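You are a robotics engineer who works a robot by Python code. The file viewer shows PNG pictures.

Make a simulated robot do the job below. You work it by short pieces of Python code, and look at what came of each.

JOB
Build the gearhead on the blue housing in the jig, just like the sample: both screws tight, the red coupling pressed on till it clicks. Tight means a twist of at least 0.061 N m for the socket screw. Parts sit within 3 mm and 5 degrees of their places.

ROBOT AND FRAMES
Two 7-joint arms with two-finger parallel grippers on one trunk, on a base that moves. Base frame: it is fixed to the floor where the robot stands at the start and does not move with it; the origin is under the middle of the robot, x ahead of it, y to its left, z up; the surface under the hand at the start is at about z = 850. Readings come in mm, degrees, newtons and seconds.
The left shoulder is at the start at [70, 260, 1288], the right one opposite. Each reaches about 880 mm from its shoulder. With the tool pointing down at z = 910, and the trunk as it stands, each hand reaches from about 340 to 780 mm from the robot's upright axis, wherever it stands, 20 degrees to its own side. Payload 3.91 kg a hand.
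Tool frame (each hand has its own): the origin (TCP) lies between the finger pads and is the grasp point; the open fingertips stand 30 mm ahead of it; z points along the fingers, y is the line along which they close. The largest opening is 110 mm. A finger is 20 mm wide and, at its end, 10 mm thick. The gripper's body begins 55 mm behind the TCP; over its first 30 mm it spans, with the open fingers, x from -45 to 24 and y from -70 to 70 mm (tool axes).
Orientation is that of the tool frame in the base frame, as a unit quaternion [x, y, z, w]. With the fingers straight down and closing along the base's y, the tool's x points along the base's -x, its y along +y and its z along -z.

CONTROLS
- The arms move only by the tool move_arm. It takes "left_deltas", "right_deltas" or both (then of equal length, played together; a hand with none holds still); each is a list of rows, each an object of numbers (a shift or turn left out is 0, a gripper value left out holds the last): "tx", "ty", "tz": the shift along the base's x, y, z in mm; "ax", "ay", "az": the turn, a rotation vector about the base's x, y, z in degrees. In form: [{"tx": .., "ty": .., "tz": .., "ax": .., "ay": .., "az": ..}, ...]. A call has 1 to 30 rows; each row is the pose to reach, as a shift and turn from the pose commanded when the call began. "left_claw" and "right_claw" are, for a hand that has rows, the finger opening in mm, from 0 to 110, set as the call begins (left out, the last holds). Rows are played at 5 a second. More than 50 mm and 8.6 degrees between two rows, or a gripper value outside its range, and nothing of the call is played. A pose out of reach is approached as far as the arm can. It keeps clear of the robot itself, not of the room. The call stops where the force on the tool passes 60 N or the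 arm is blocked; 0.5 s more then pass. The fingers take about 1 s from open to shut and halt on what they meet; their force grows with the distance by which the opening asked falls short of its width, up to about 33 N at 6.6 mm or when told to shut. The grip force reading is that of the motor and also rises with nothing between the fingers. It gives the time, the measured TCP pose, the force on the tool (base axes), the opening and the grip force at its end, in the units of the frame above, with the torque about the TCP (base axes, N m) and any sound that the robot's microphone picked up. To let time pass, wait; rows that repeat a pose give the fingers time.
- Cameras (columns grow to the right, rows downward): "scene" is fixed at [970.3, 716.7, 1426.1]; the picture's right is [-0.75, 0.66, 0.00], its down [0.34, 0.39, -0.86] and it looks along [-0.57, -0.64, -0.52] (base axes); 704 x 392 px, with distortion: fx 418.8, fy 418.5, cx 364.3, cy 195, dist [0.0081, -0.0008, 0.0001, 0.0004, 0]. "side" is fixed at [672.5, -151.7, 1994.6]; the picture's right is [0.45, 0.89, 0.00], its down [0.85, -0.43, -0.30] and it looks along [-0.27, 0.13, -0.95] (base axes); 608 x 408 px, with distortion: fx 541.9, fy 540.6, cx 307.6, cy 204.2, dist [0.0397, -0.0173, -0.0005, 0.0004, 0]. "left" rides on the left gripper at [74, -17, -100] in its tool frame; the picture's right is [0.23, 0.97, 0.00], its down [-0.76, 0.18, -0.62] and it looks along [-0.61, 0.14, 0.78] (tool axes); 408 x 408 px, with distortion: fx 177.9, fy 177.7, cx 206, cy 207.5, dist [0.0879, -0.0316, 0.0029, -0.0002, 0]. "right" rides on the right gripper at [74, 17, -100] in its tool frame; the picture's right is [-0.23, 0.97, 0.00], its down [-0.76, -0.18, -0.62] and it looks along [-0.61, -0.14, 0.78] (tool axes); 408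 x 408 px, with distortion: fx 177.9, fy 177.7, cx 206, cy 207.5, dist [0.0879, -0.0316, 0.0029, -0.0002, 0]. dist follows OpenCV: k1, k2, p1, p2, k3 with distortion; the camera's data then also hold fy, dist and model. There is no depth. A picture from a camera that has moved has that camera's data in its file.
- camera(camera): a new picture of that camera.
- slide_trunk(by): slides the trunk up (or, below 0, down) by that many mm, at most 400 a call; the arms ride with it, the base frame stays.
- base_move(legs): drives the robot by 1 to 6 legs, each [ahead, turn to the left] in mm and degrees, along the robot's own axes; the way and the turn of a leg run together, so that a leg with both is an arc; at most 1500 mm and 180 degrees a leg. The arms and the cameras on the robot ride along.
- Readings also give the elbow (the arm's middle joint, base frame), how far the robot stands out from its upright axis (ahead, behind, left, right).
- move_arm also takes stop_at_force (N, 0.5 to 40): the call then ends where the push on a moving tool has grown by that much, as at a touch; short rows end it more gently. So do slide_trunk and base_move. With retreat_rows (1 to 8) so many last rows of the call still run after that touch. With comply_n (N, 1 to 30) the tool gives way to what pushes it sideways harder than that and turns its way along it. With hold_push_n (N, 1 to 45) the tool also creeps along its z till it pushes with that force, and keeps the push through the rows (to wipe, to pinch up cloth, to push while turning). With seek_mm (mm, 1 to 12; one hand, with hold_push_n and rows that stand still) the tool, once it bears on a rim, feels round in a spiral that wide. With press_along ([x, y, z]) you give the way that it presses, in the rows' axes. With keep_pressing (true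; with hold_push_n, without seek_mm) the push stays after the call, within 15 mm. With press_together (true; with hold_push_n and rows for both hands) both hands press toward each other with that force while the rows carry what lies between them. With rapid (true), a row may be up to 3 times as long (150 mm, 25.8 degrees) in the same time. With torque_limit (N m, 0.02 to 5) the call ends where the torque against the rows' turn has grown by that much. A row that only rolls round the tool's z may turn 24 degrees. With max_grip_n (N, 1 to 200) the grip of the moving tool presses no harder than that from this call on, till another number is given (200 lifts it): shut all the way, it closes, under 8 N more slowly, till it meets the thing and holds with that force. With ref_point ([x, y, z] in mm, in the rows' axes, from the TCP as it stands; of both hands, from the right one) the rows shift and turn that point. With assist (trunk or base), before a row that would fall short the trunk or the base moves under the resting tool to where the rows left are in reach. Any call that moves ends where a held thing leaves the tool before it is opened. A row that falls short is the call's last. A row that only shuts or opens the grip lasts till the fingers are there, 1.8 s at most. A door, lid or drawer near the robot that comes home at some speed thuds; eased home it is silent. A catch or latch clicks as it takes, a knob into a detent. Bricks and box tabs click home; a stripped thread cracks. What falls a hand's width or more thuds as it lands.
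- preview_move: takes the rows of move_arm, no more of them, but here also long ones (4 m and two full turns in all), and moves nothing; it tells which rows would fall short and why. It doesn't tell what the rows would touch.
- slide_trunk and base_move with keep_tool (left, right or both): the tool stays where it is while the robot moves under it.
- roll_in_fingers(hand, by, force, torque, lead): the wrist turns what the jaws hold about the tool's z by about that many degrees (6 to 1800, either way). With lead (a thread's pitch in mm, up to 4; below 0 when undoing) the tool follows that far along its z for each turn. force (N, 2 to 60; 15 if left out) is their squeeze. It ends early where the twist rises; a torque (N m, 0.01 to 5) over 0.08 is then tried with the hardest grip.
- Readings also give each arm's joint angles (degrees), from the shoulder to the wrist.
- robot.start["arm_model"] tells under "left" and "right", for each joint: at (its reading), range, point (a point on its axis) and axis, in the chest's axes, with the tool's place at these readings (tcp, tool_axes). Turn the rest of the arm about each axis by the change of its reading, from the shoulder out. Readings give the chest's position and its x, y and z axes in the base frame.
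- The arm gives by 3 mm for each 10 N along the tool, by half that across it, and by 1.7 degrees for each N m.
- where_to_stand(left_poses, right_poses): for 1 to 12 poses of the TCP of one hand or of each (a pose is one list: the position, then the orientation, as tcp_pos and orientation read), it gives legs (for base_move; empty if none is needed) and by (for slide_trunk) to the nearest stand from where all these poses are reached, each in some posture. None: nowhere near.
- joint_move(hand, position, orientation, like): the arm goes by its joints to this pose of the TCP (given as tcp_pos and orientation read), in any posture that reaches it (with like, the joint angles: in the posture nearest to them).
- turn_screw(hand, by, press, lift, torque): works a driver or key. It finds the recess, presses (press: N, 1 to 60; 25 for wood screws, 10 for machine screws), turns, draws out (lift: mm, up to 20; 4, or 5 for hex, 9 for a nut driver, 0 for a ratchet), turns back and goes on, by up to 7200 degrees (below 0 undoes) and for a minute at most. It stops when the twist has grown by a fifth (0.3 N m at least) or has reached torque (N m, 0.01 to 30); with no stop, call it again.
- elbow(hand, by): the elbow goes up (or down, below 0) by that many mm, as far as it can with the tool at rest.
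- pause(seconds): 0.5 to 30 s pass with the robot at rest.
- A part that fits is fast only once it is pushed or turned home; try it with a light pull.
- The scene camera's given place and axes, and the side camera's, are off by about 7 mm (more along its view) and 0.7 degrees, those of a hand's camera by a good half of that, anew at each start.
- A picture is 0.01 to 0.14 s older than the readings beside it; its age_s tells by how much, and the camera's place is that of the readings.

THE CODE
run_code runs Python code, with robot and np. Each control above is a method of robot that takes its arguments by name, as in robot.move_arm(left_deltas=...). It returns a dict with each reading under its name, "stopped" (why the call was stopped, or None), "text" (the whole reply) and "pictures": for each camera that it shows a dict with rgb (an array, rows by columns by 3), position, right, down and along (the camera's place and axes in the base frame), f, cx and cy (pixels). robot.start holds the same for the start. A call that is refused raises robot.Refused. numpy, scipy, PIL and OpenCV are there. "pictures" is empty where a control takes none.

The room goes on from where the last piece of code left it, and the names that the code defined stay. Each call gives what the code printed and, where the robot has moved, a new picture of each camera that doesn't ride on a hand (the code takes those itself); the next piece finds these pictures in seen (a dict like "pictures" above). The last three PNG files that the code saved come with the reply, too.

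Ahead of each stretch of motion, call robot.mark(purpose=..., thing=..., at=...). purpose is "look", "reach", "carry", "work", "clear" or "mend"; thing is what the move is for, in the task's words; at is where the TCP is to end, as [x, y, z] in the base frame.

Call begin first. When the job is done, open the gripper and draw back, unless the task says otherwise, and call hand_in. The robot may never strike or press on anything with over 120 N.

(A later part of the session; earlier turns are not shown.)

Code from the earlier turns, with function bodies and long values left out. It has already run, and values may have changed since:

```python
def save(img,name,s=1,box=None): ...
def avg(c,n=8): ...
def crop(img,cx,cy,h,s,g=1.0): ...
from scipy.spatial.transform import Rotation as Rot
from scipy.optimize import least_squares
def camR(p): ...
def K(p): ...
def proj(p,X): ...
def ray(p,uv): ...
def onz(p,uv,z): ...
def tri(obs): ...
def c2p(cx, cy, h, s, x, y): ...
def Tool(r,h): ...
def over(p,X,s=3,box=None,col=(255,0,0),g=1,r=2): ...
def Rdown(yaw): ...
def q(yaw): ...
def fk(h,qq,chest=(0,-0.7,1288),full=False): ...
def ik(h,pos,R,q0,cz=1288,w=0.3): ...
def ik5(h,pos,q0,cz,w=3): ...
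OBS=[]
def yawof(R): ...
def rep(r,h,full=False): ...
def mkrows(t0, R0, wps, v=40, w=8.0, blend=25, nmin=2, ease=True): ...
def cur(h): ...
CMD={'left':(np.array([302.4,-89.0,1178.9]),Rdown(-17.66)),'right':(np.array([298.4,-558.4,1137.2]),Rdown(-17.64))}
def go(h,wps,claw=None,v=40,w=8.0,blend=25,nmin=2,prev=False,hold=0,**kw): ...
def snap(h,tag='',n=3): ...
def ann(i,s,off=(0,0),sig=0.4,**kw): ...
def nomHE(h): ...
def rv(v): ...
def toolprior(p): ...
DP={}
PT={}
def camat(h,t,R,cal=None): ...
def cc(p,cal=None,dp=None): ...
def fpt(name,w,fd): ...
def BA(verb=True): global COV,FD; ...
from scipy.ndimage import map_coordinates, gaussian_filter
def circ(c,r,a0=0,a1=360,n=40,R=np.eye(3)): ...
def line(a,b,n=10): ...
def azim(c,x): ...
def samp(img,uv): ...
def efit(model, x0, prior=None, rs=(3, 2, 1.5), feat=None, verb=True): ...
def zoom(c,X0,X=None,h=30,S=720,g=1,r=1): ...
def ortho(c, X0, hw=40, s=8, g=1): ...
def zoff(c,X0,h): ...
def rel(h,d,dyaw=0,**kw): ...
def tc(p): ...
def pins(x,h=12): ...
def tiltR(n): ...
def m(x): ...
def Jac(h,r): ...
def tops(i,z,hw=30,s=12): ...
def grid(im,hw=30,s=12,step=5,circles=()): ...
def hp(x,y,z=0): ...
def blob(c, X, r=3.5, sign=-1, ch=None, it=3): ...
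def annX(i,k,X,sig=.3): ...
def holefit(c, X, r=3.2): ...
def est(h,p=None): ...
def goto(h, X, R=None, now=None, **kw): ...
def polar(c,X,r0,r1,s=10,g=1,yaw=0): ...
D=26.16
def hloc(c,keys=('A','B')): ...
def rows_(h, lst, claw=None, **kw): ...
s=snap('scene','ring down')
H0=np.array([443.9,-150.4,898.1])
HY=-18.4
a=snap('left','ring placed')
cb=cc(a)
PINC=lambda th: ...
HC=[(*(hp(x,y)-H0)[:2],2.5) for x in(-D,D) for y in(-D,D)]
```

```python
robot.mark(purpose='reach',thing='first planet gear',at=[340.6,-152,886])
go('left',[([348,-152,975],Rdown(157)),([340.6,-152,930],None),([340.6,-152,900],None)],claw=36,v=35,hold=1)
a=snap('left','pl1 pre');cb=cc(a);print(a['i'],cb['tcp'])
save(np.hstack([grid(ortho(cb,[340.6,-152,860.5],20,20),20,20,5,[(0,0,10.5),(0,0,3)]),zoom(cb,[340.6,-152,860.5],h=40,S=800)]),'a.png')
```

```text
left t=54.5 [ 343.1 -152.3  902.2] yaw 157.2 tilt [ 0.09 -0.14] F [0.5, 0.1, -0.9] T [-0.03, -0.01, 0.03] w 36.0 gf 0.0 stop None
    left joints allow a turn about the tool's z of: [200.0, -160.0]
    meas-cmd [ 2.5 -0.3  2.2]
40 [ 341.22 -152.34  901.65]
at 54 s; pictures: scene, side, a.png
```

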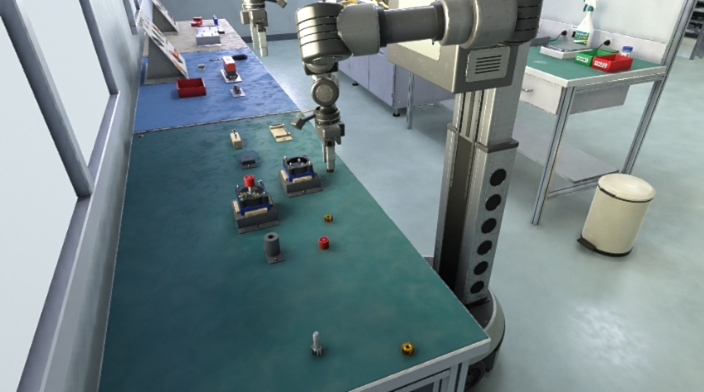

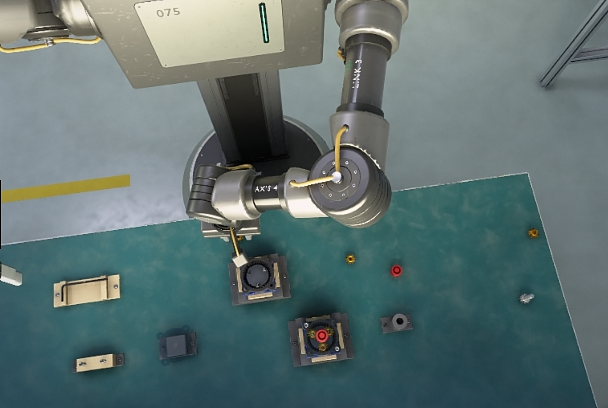

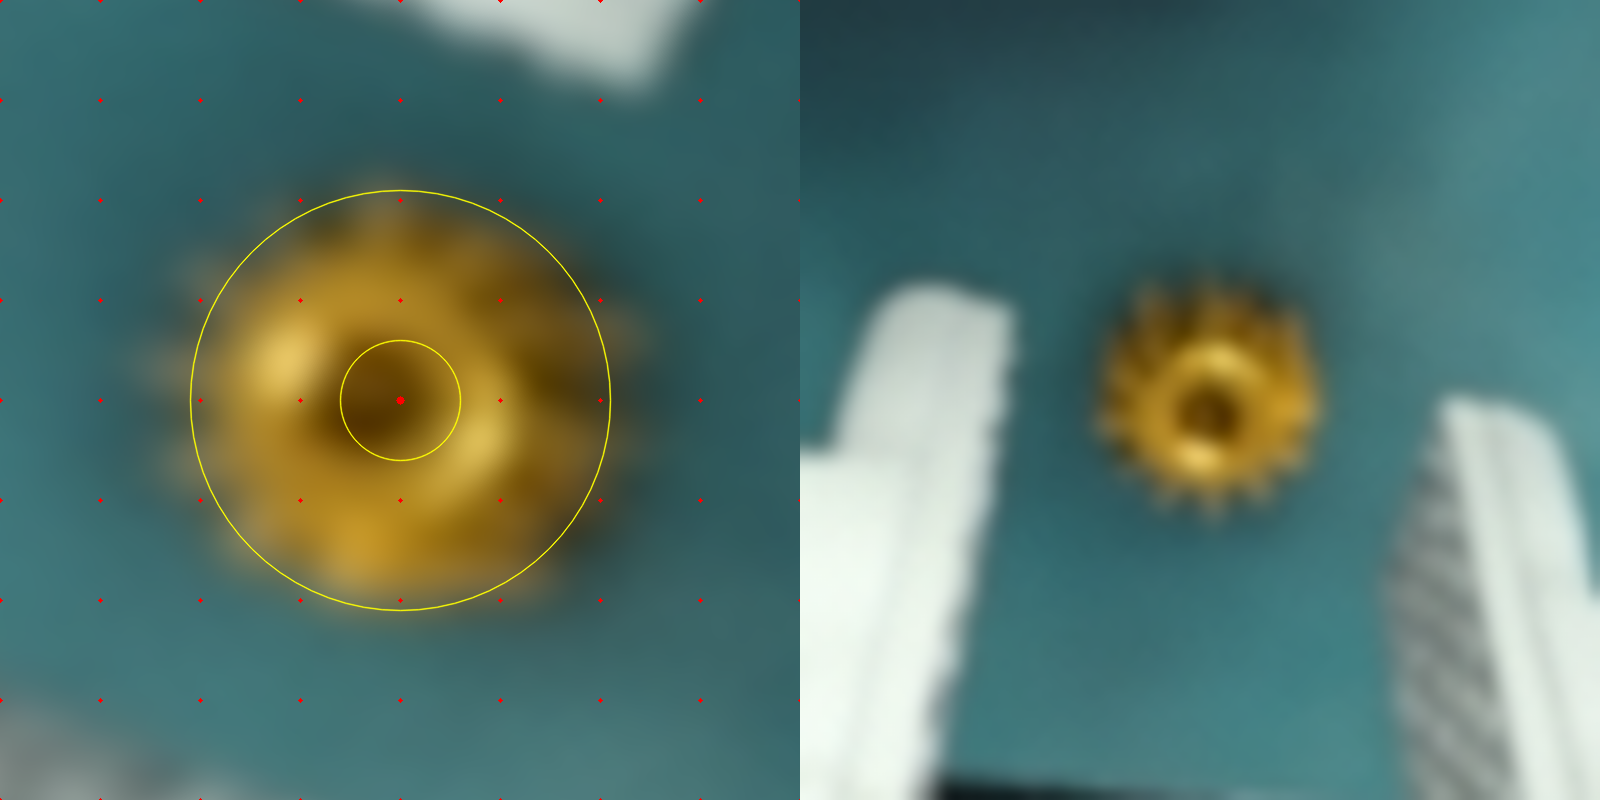

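```python
for p in OBS:
    if p['cam']=='left':
        c,M=nomHE('left');Rc=camR(p).T@M;tcam=p['position']-Rc@c
        print(p['i'],p['tag'],'yaw %.0f'%yawof(Rc),'read-cam',p['tcp']-tcam,'cam-cmd',tcam-p['cmd'][0] if 'cmd' in p else '',DP.get(p['i'],np.zeros(3))[:3],Rot.from_matrix(Rc@p['R'].T).as_rotvec(degrees=True))
for i in range(4): print(robot.camera(camera='left')['pictures']['left']['position'])
print(a['position'])
```

```text
2 start yaw 360 read-cam [ 0.42  0.33 -0.01] cam-cmd  [-0.21  0.01 -0.08] [ 0.1  -0.01 -0.12]
4 turned yaw 343 read-cam [-0.8  -0.01 -0.54] cam-cmd  [ 0.05  0.17 -0.  ] [ 0.04 -0.03  0.24]
6 over jig yaw 60 read-cam [-0.44 -1.52 -0.72] cam-cmd [1.34 2.72 0.32] [-0.15  0.4   0.04] [ 0.02 -0.04  0.11]
7 over sample yaw 130 read-cam [ 0.93 -1.52 -0.7 ] cam-cmd [0.67 1.92 1.7 ] [0.17 0.02 0.04] [ 0.03 -0.18  0.  ]
8 over carrier yaw 180 read-cam [2.02 0.4  0.99] cam-cmd [-1.02  0.9  -0.59] [-0.1   0.35  0.22] [-0.08 -0.11  0.13]
9 carrier pregrasp yaw 181 read-cam [ 2.08  0.15 -0.26] cam-cmd [-1.48 -1.75 -0.54] [ 0.09 -0.28 -0.01] [ 0.03 -0.1  -0.02]
10 carrier gripped yaw 181 read-cam [1.31 0.17 1.2 ] cam-cmd [-0.41 -2.07 -0.3 ] [0. 0. 0.] [-0.07 -0.07  0.02]
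11 carrier lifted yaw 181 read-cam [ 2.07  0.63 -1.21] cam-cmd [-1.27  0.17  1.01] [0. 0. 0.] [ 0.13  0.16 -0.33]
13 carrier stuck yaw 181 read-cam [ 1.79  0.54 -1.02] cam-cmd [-0.99  0.26  0.82] [0. 0. 0.] [ 0.14  0.17 -0.31]
15 regrasp yaw 180 read-cam [ 0.85  1.3  -1.41] cam-cmd [-1.51 -1.5   1.62] [0. 0. 0.] [ 0.01 -0.19 -0.05]
17 regripped yaw 180 read-cam [ 2.62 -0.3   0.46] cam-cmd [-1.58 -0.07  0.05] [0. 0. 0.] [-0.03  0.06  0.04]
19 carry yaw 172 read-cam [-0.11  0.31  1.29] cam-cmd [-0.09  1.89 -1.09] [0. 0. 0.] [ 0.22 -0.07 -0.1 ]
21 over bore yaw 160 read-cam [ 1.03 -0.63  0.82] cam-cmd [ 0.17 -2.47 -2.12] [-0.16 -0.17  0.  ] [-0.04  0.07 -0.06]
24 over bore yaw 160 read-cam [ 1.88 -0.54  0.36] cam-cmd [ 0.22 -1.06 -0.76] [-0.15  0.04  0.05] [-0.06  0.04  0.02]
26 carrier down yaw 160 read-cam [ 2.85 -0.89  0.17] cam-cmd [ -1.55  -0.81 -18.97] [0. 0. 0.] [-0.01  0.14  0.01]
27 carrier placed yaw 160 read-cam [ 1.48  0.23 -0.54] cam-cmd [-0.28  0.47 -0.06] [ 0.23 -0.47 -0.14] [-0.15  0.09  0.06]
29 over ring yaw 176 read-cam [ 2.79 -0.29 -0.19] cam-cmd [-1.49  3.49 -0.71] [ 0.19 -0.19 -0.13] [-0.09 -0.04 -0.03]
30 ring pregrasp yaw 176 read-cam [ 0.67 -0.29  0.12] cam-cmd [ 0.5   1.17 -0.44] [0. 0. 0.] [-0.15  0.   -0.04]
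31 ring gripped yaw 176 read-cam [1.11 0.81 0.22] cam-cmd [-0.57 -0.74  1.08] [0. 0. 0.] [-0.18 -0.08  0.12]
32 ring over yaw 162 read-cam [ 0.73  0.35 -1.46] cam-cmd [0.47 2.15 1.26] [0. 0. 0.] [-0.05 -0.02 -0.07]
34 ring over yaw 162 read-cam [ 2.31 -0.7  -0.13] cam-cmd [-1.62  0.42 -0.67] [0. 0. 0.] [ 0.04  0.1  -0.08]
35 ring on yaw 162 read-cam [ 1.23  1.23 -0.84] cam-cmd [-1.45 -1.32  0.84] [0. 0. 0.] [ 0.1  -0.03 -0.01]
37 ring down yaw 161 read-cam [ 1.12 -0.23 -0.07] cam-cmd [-1.64  0.44  0.07] [0. 0. 0.] [-0.02 -0.06 -0.07]
39 ring placed yaw 161 read-cam [ 1.78 -0.42 -0.42] cam-cmd [-1.79  0.83  0.52] [0. 0. 0.] [ 0.04 -0.03 -0.05]
40 pl1 pre yaw 157 read-cam [ 3.79 -0.03  1.06] cam-cmd [-1.29 -0.27  1.14] [0. 0. 0.] [ 0.06  0.06 -0.07]
[ 414.6 -165.1 1001.4]
[ 414.6 -165.1 1001.4]
[ 414.6 -165.1 1001.4]
[ 414.6 -165.1 1001.4]
[ 414.6 -165.1 1001.4]
at 54 s; pictures: none, as the robot has not moved
```

```python
def gearfit(c,X,ph,h=10,zb=None,free_h=False,mask=None,show=False,rt=10.4,rr=7.1,tw=1.7,feat=None,sig=1.0,phases=None):
    # X: centre of the top face (or, with zb, bottom fixed). Soft silhouette against yellowness
    X=np.array(X,float);u,v=proj(c,X-[0,0,h/2])[0].round().astype(int);sc=c['f']/np.linalg.norm(c['position']-X);H=int(18*sc)+3
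    im=c['rgb'][v-H:v+H,u-H:u+H].astype(float);lin=(im/255)**2.2
    obs=np.clip((im[...,0]-im[...,2])/(im[...,0]+im[...,2]+20),-1,1) if feat is None else feat(im)
    ss=3;g=(np.arange(2*H*ss)+.5)/ss-.5;uu,vv=np.meshgrid(g+u-H,g+v-H);d=ray(c,np.c_[uu.ravel(),vv.ravel()]);sl=d[:,:2]/d[:,2:]
    W=np.ones(obs.shape)
    if mask is not None:
        pp=(c['position'][:2]+sl*(X[2]-c['position'][2])-X[:2]).reshape(2*H*ss,2*H*ss,2)[1::ss,1::ss];W=mask(pp[...,0],pp[...,1]).astype(float)
    def ren(x):
        hh=x[3] if free_h else h;zt=X[2] if zb is None else zb+hh;o=None
        for z in np.linspace(zt-hh,zt,9):
            p=c['position'][:2]+sl*(z-c['position'][2])-x[:2];r=np.hypot(*p.T);a=(np.arctan2(p[:,1],p[:,0])-np.radians(x[2])+np.pi/12)%(np.pi/6)-np.pi/12
            s=np.minimum(r-rr,np.maximum(r-rt,abs(a)*r-(tw/2+(9-r)*.2)));o=s if o is None else np.minimum(o,s)
        m=np.clip(.5-o/.4,0,1).reshape(2*H*ss,-1);return gaussian_filter(m,sig*ss)[1::ss,1::ss]
    def f(x,full=False):
        m=ren(x);A=np.c_[np.ones(m.size),m.ravel(),m.ravel()**2];k=np.linalg.lstsq(A*W.reshape(-1,1),(obs*W).ravel(),rcond=None)[0]
        return (A@k).reshape(m.shape) if full else (A@k-obs.ravel())*W.ravel()
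    best=min((least_squares(f,[X[0],X[1],p_]+([h] if free_h else []),diff_step=None,x_scale=[1,1,5]+([2] if free_h else []),max_nfev=25) for p_ in (phases or [ph])),key=lambda s:s.cost)
    print('gear',best.x,'tooth phase %.1f'%(best.x[2]%30),'rms %.3f'%np.sqrt(2*best.cost/W.sum()))
    if show:
        o=np.hstack([obs*W,f(best.x,True)*W]);save(np.clip(128+o*160,0,255).astype(np.uint8),show,14)
    return best.x
for i in (6,7,37,39,40): x=gearfit(cc(i),[339.3,-151.8,860.7],23,zb=850.7,free_h=True,show='a.png')
```

```text
gear [ 340.48 -151.05   23.65    9.14] tooth phase 23.6 rms 0.061
gear [ 338.55 -151.8    22.91   10.  ] tooth phase 22.9 rms 0.047
gear [ 339.57 -151.25   26.54    9.6 ] tooth phase 26.5 rms 0.100
gear [ 338.52 -151.59   21.29    8.95] tooth phase 21.3 rms 0.055
gear [ 338.71 -151.82   23.35    9.76] tooth phase 23.4 rms 0.064
at 54 s; pictures: a.png
```

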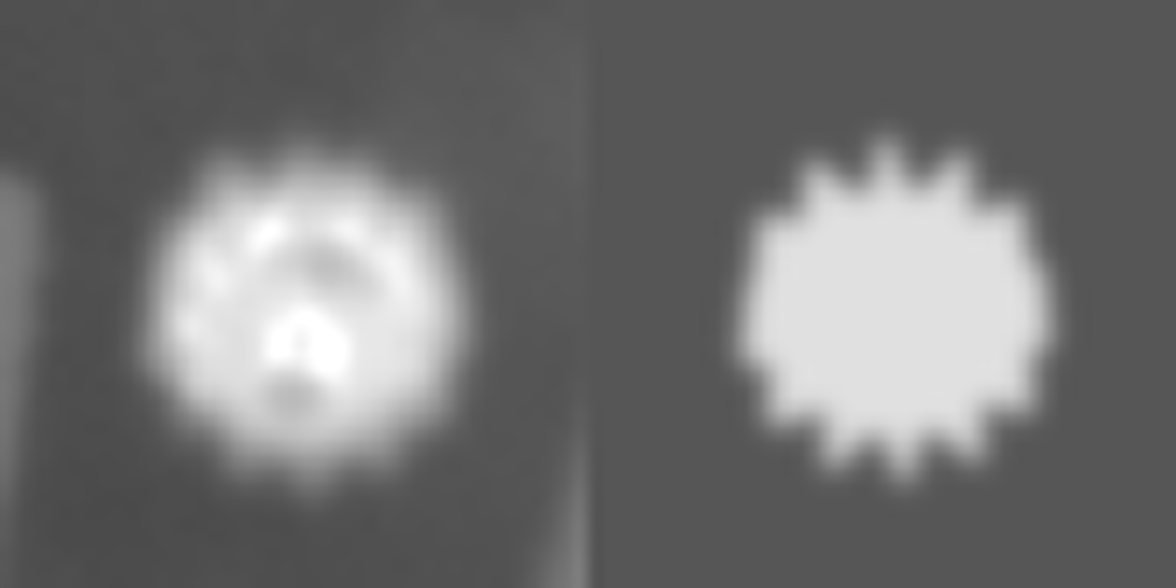

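```python
go('left',[([339.1,-151.8,885.0],Rdown(158.2))],claw=29,v=8)
a=snap('left','pl1 pre2');cb=cc(a);print(a['i'],cb['tcp'])
zb=850.7-cb['tcp'][2]
x=gearfit(tc(a),[0,0,zb+10],15,mask=lambda x,y:abs(y)<11)
save(grid(ortho(tc(a),[0,0,zb+10],20,20),20,20,5,[(0,0,10.5),(0,0,3)]),'a.png')
```

```text
left t=55.6 [ 339.4 -152.8  886.5] yaw 158.1 tilt [ 0.11 -0.02] F [0.6, -0.8, 0.1] T [-0.02, -0.02, -0.02] w 28.8 gf 0.1 stop None
    left joints allow a turn about the tool's z of: [200.0, -160.0]
    meas-cmd [ 0.3 -1.   1.5]
41 [ 338.81 -152.72  886.42]
gear [-0.11 -0.85 15.22] tooth phase 15.2 rms 0.066
at 56 s; pictures: scene, side, a.png
```

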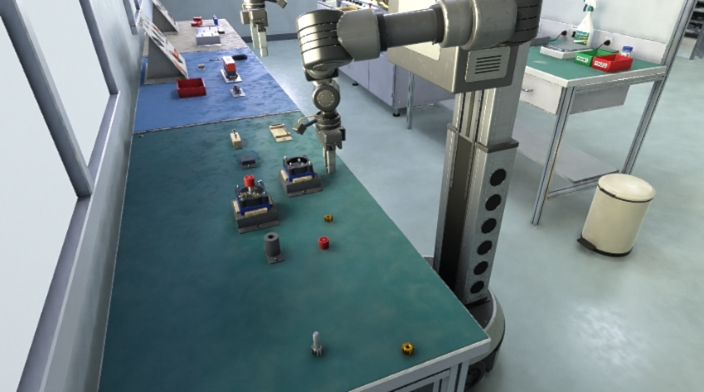

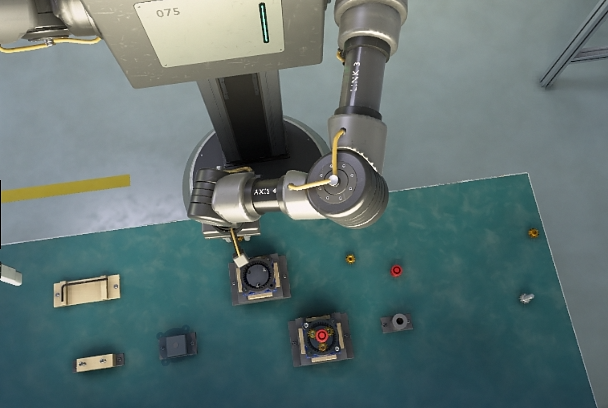

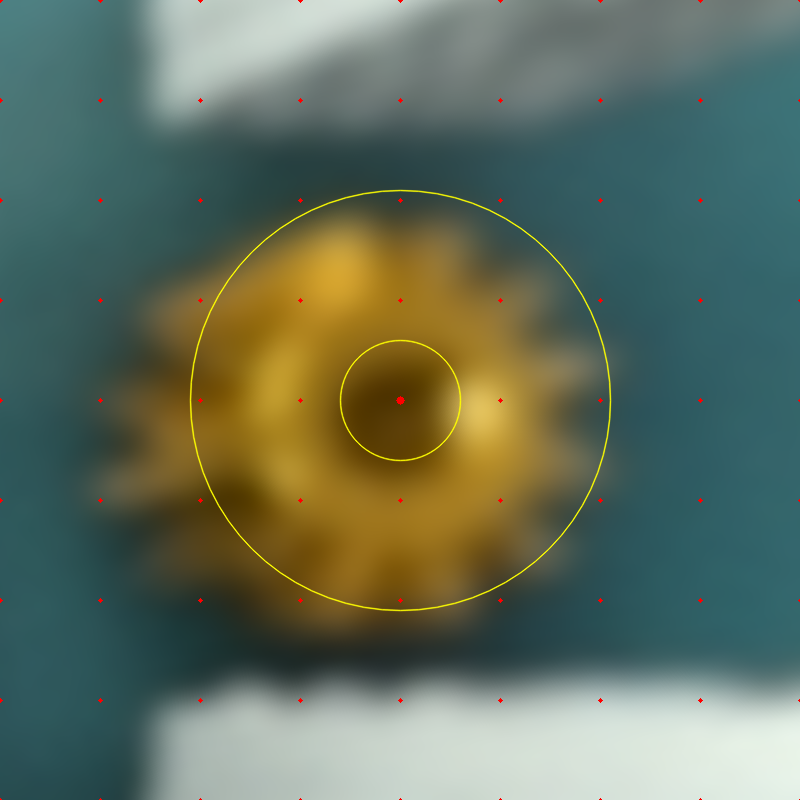

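```python
rel('left',[.3,.7,-.5],claw=0,nmin=1,hold=3,max_grip_n=20)
a=snap('left','pl1 grip');cb=cc(a);print(a['i'],cb['tcp'])
zb=850.7-(cb['tcp'][2]+885.9)/2;print(zb)
def pinpos(th,k): return H0+18*np.array([np.cos(np.radians(th+120*k)),np.sin(np.radians(th+120*k)),0])
TH=-17;pp=pinpos(TH,0);yw=(HY-2*(TH-HY))%30+120;print(pp,yw)
robot.mark(purpose='carry',thing='first planet gear',at=[pp[0],pp[1],945.5])
t,R=CMD['left']
go('left',[(t+[0,0,95],None),([pp[0],pp[1],980],Rdown(yw)),([pp[0],pp[1],958],None)],v=30,blend=15,hold=2)
a=snap('left','pl1 over');cb=cc(a);print(a['i'],cb['tcp'])
xg=gearfit(tc(a),[0,0,zb+10],15,mask=lambda x,y:abs(y)<9)
def rloc(c,keys='AB',z=17):
    o=[]
    for k in keys:
        X0=hp(-D,-D,z) if k=='A' else hp(D,D,z)
        X,w_,A_=blob(c,X0);o.append(X-X0);print('  hole',k,(X-X0)[:2],'w %.1f amp %.0f'%(w_,A_))
    return c['tcp']-np.mean(o,0)
now=rloc(cb);print(now-pp)
save(np.hstack([grid(ortho(cb,H0+[0,0,17],40,10,.7),40,10,10,HC+PINC(TH)),grid(ortho(tc(a),[0,0,zb+10],20,20),20,20,5,[(0,0,10.5),(0,0,3)])]),'a.png')
```

```text
left t=57.4 [ 340.6 -150.9  885.6] yaw 158.1 tilt [ 0.11 -0.02] F [-0.4, 0.7, 0.8] T [0.0, 0.03, 0.0] w 18.7 gf 18.3 stop None
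    left_mean force: [-0.25, 0.05, 0.33] | right_mean force: [-0.07, -0.06, -0.07] | left joints allow a turn about the tool's z of: [200.0, -160.0]
    meas-cmd [1.2 0.2 1.1]
42 [ 340.37 -151.29  884.82]
-34.659681841127394
[ 461.11 -155.66  898.1 ] 128.8
left t=60.2 [ 461.2 -154.5  958.9] yaw 129.1 tilt [-0.1   0.05] F [-0.2, 0.7, -0.9] T [0.0, 0.0, 0.01] w 18.7 gf 17.8 stop None
    left_mean force: [0.27, -0.13, -0.26] | right_mean force: [-0.06, -0.22, -0.1] | left joints allow a turn about the tool's z of: [160.0, -210.0]
    meas-cmd [0.09 1.16 0.9 ]
43 [ 460.88 -154.49  958.73]
gear [-0.22 -0.67 16.11] tooth phase 16.1 rms 0.091
  hole A [-2.  2.] w 34.2 amp -8931
  hole B [-2.  2.] w 24.2 amp -5622
[ 1.77 -0.82 60.63]
at 60 s; pictures: scene, side, a.png
```

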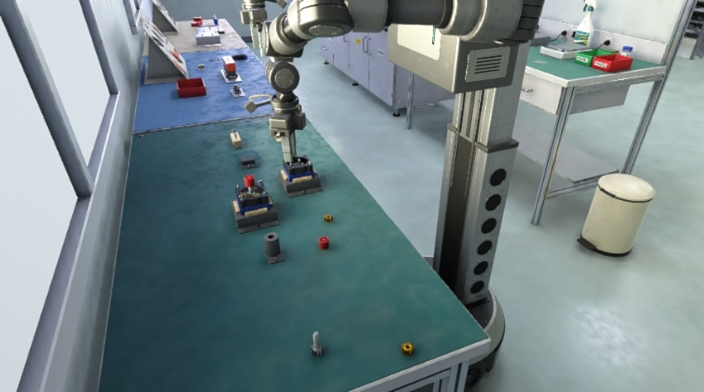

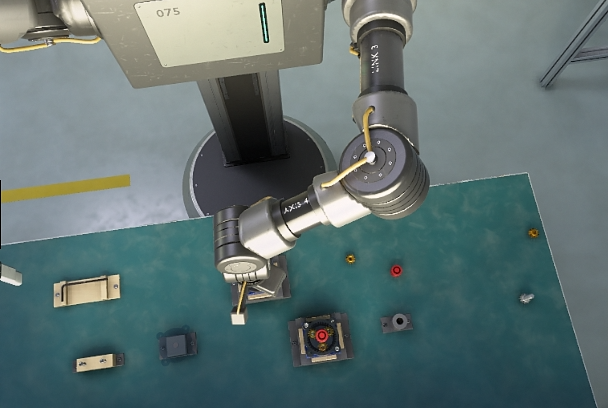

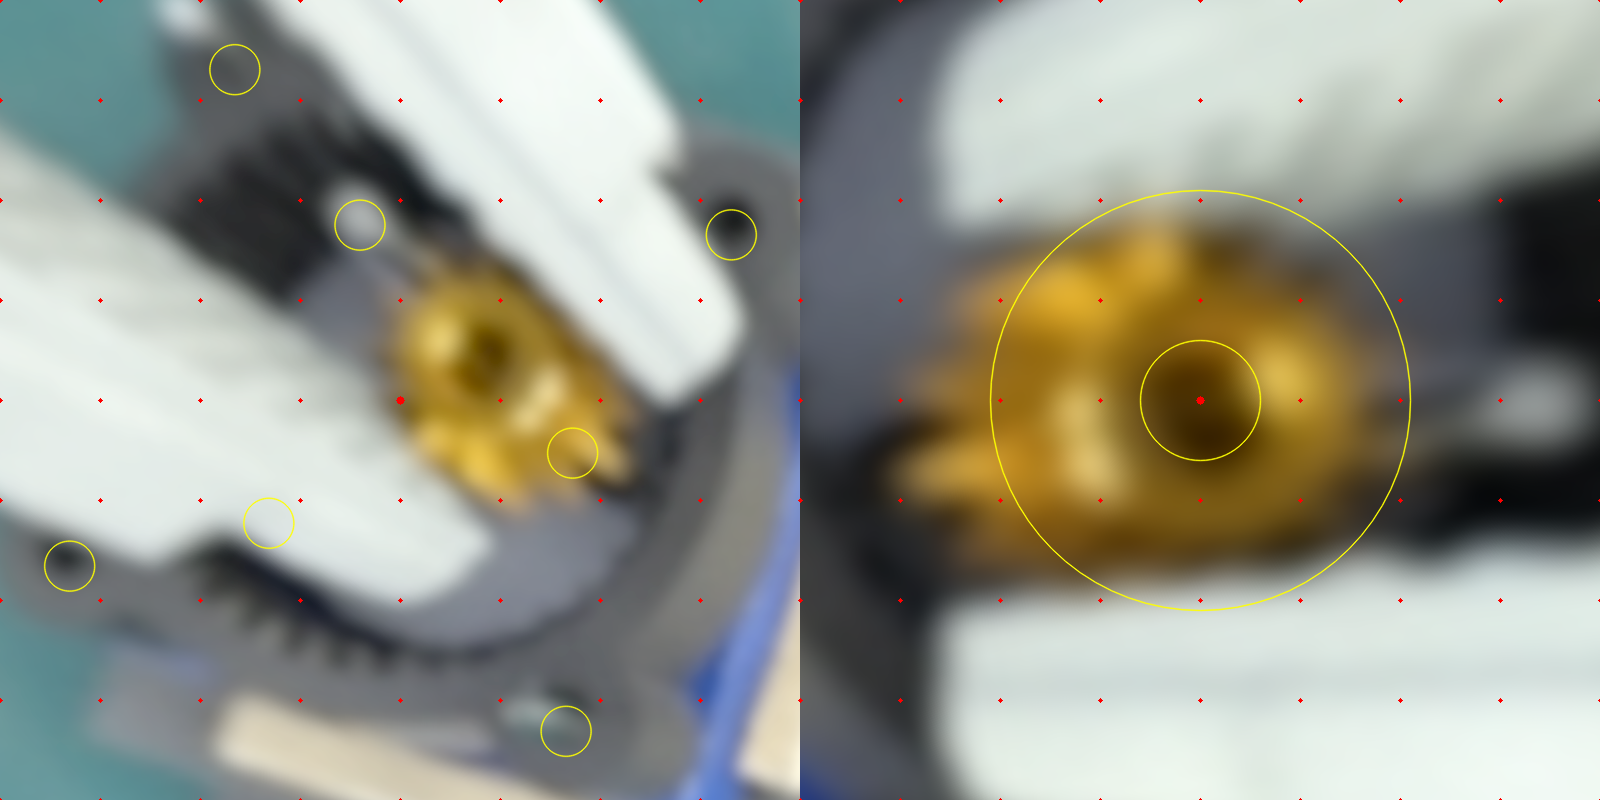

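```python
r=rows_('left',[(0,-.3,-z) for z in (2.5,5,7,8,9,10,11,12,12.7,13.3,14)],stop_at_force=3.5)
a=snap('left','pl1 down');cb=cc(a);print(a['i'],cb['tcp'])
xg=gearfit(tc(a),[0,0,zb+10],15,mask=lambda x,y:abs(y)<9)
save(np.hstack([grid(ortho(cb,H0+[0,0,17],40,10,.6),40,10,10,HC+PINC(TH)),grid(ortho(tc(a),[0,0,zb+10],20,20,.7),20,20,5,[(0,0,10.5),(0,0,3)])]),'a.png')
```

```text
left t=62.4 [ 461.8 -155.5  948.5] yaw 129.1 tilt [0.05 0.1 ] F [0.7, -1.4, -0.3] T [0.0, -0.05, 0.01] w 18.7 gf 17.5 stop stopped in row 9 (left hand): the force on the tool changed by as much as was asked; the commanded pose now lies on the row's line, as far along as the tool got
    left joints allow a turn about the tool's z of: [160.0, -210.0] | stopped in row 9 (left hand): the force on the tool changed by as much as was asked; the commanded pose now lies on the row's line, as far along as the tool got
    meas-cmd [0.69 0.46 0.  ]
44 [ 461.47 -155.43  949.09]
gear [-1.05 -0.73 14.83] tooth phase 14.8 rms 0.089
at 62 s; pictures: scene, side, a.png
```

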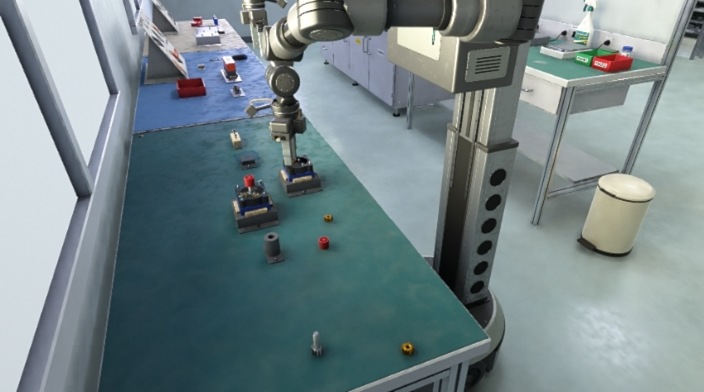

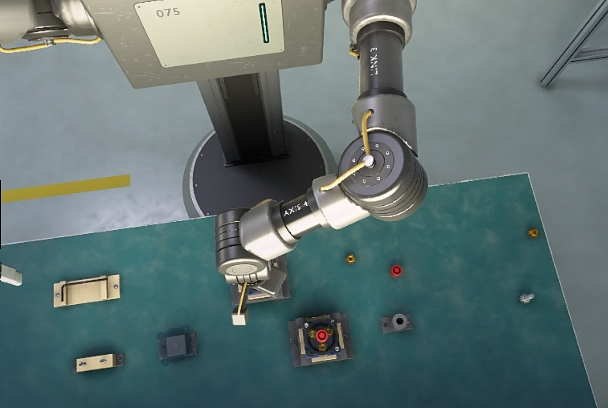

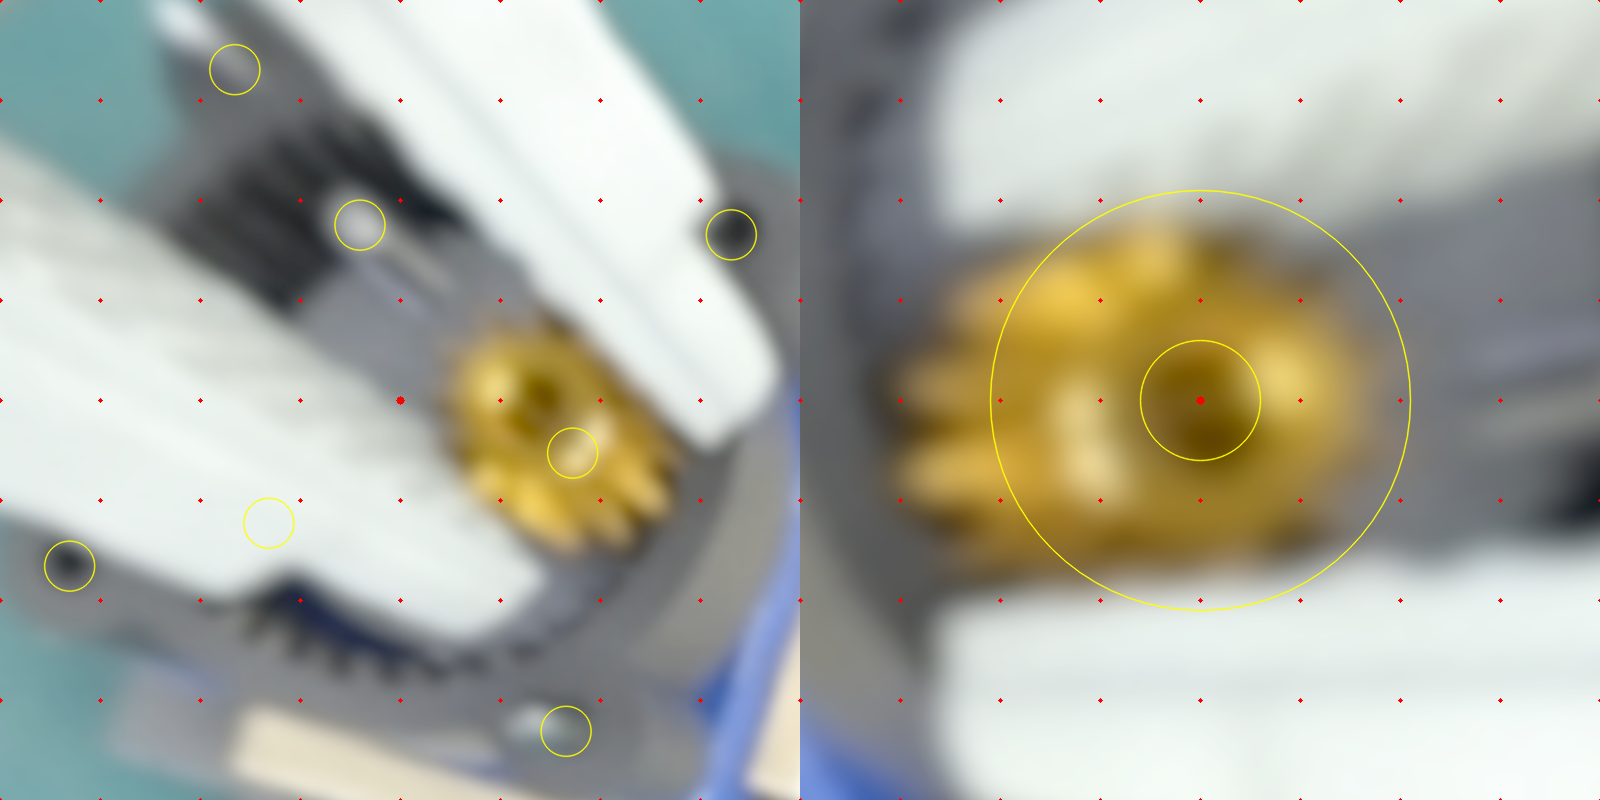

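```python
r=rows_('left',[(-.85,0,z) for z in (0.6,0.4,0,-.7,-1.4,-2.1,-2.8,-3.5,-4.2,-4.9)],stop_at_force=3.5)
a=snap('left','pl1 down');cb=cc(a);print(a['i'],cb['tcp'])
save(np.hstack([grid(ortho(cb,H0+[0,0,17],40,10,.6),40,10,10,HC+PINC(TH)),grid(ortho(tc(a),[0,0,zb+10],20,20,.7),20,20,5,[(0,0,10.5),(0,0,3)])]),'a.png')
```

```text
left t=64.5 [ 461.3 -156.   947.3] yaw 129.1 tilt [0.05 0.1 ] F [0.3, 0.4, 0.8] T [0.03, -0.02, 0.04] w 18.7 gf 17.8 stop stopped in row 8 (left hand): the force on the tool changed by as much as was asked; the commanded pose now lies on the row's line, as far along as the tool got
    left joints allow a turn about the tool's z of: [160.0, -210.0] | stopped in row 8 (left hand): the force on the tool changed by as much as was asked; the commanded pose now lies on the row's line, as far along as the tool got
    meas-cmd [ 1.04 -0.04  0.  ]
45 [ 460.46 -156.04  947.13]
at 64 s; pictures: scene, side, a.png
```

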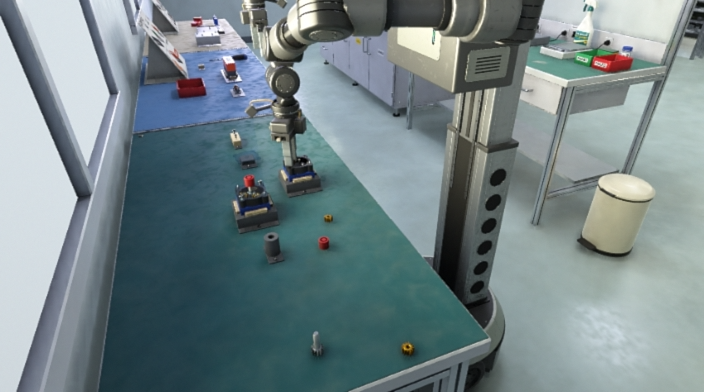

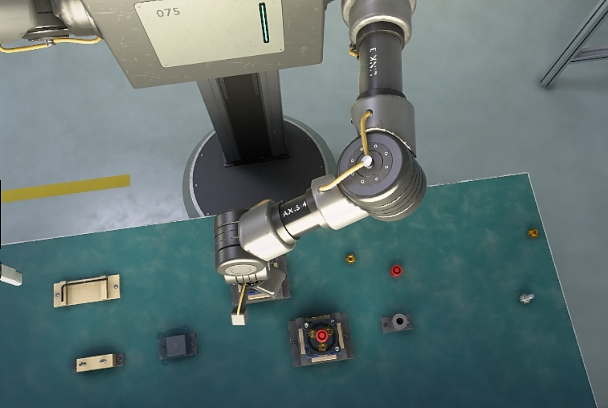

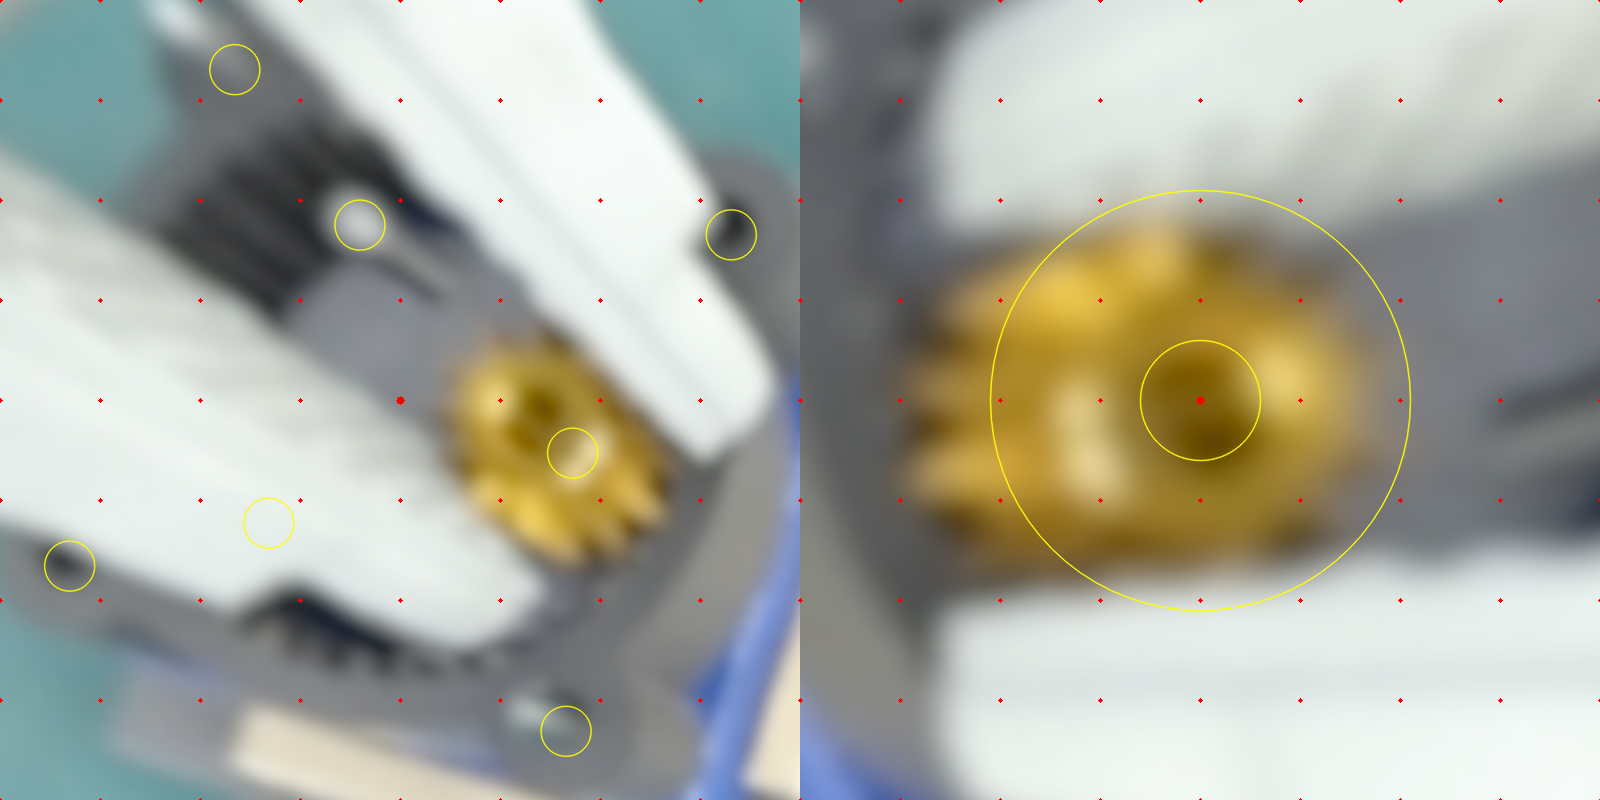

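```python
robot.mark(purpose='clear',thing='first planet gear',at=[460.5,-156,975])
rel('left',[0,0,.4],claw=26,nmin=1,hold=1)
a=snap('left','pl1 released');cb=cc(a);print(a['i'],cb['tcp']);s=snap('scene','pl1 released')
save(np.hstack([grid(ortho(cb,H0+[0,0,17],40,10,.6),40,10,10,HC+PINC(TH)),zoom(cc(s),H0+[0,0,15],h=25,S=800,g=.7)]),'a.png')
```

```text
left t=65.4 [ 460.6 -157.   947.8] yaw 129.1 tilt [-0.1   0.05] F [0.0, 0.0, 0.2] T [-0.01, -0.01, 0.0] w 25.7 gf 0.0 stop None
    left joints allow a turn about the tool's z of: [160.0, -210.0]
    meas-cmd [ 0.34 -1.04  0.1 ]
46 [ 459.8  -156.52  947.45]
at 65 s; pictures: scene, side, a.png
```

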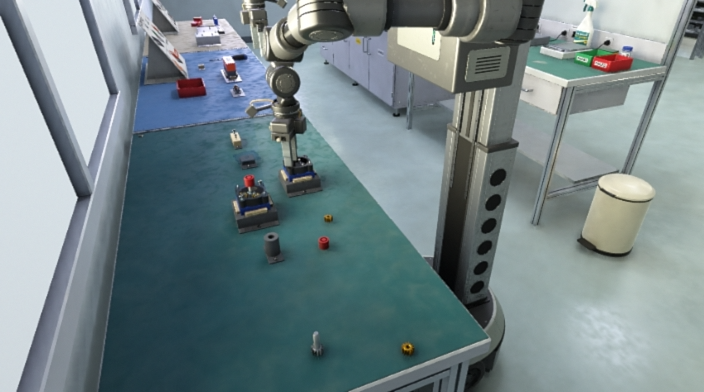

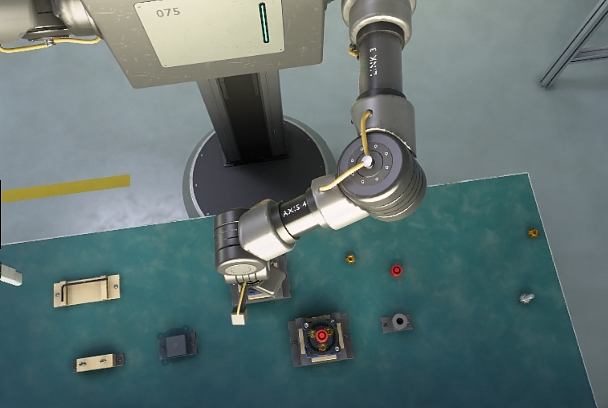

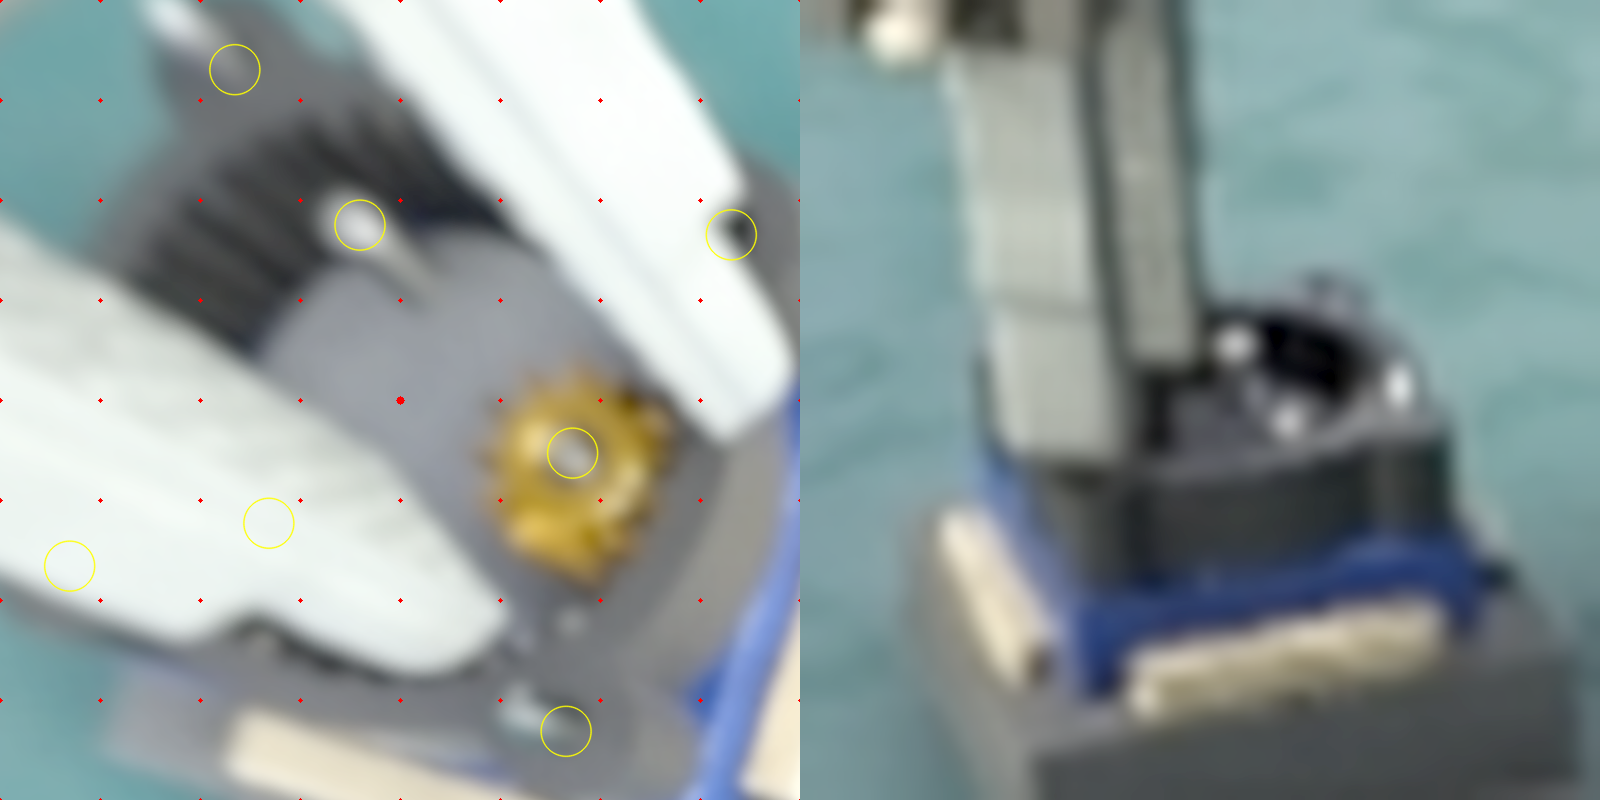

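```python
for i in (6,7): x=gearfit(cc(i),[490.8,42.3,860.7],0,phases=[0,10,20])
x=gearfit(cc(13),[490.8,42.3,860.7],0,phases=[0,10,20])
rel('left',[0,0,32],v=25,claw=36)
a=snap('left','pl1 placed');cb=cc(a);print(a['i'],cb['tcp']);rloc(cb,z=18)
save(grid(ortho(cb,H0+[0,0,17],40,10,.6),40,10,10,HC+PINC(TH)),'a.png')
robot.mark(purpose='reach',thing='second planet gear',at=[490.5,42.5,885.5])
go('left',[([465,-120,985],None),([490.5,35,960],Rdown(160)),([490.5,42.5,902],None)],v=42,hold=1)
a=snap('left','pl2 pre');cb=cc(a);print(a['i'],cb['tcp'])
x=gearfit(cb,[490.5,42.5,860.7],0,phases=[0,10,20])
save(grid(ortho(cb,[x[0],x[1],860.7],20,20),20,20,5,[(0,0,10.5),(0,0,3)]+[(11*np.cos(t_),11*np.sin(t_),.3) for t_ in np.radians(x[2]+30*np.arange(12))]),'b.png')
```

```text
gear [491.62  43.68  26.44] tooth phase 26.4 rms 0.049
gear [490.34  43.51  17.82] tooth phase 17.8 rms 0.048
gear [489.66  38.85  15.97] tooth phase 16.0 rms 0.112
left t=66.5 [ 461.2 -154.8  980.8] yaw 129.1 tilt [-0.1   0.05] F [-0.4, 0.1, -0.2] T [0.04, 0.01, 0.06] w 35.6 gf 0.2 stop None
    left joints allow a turn about the tool's z of: [160.0, -200.0]
    meas-cmd [0.94 1.16 1.1 ]
48 [ 460.34 -155.29  980.22]
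  hole A [ 2.   -2.62] w 109.2 amp 56777
  hole B [0.04 3.96] w -3.3 amp 91
left t=68.7 [490.5  41.7 901.4] yaw 160.2 tilt [ 0.09 -0.13] F [-0.2, -0.5, -0.6] T [-0.01, 0.0, -0.01] w 35.6 gf 0.1 stop None
    left joints allow a turn about the tool's z of: [170.0, -180.0]
    meas-cmd [ 0.  -0.8 -0.6]
49 [490.02  42.07 901.67]
gear [490.27  42.49   5.36] tooth phase 5.4 rms 0.069
at 69 s; pictures: scene, side, a.png, b.png
```

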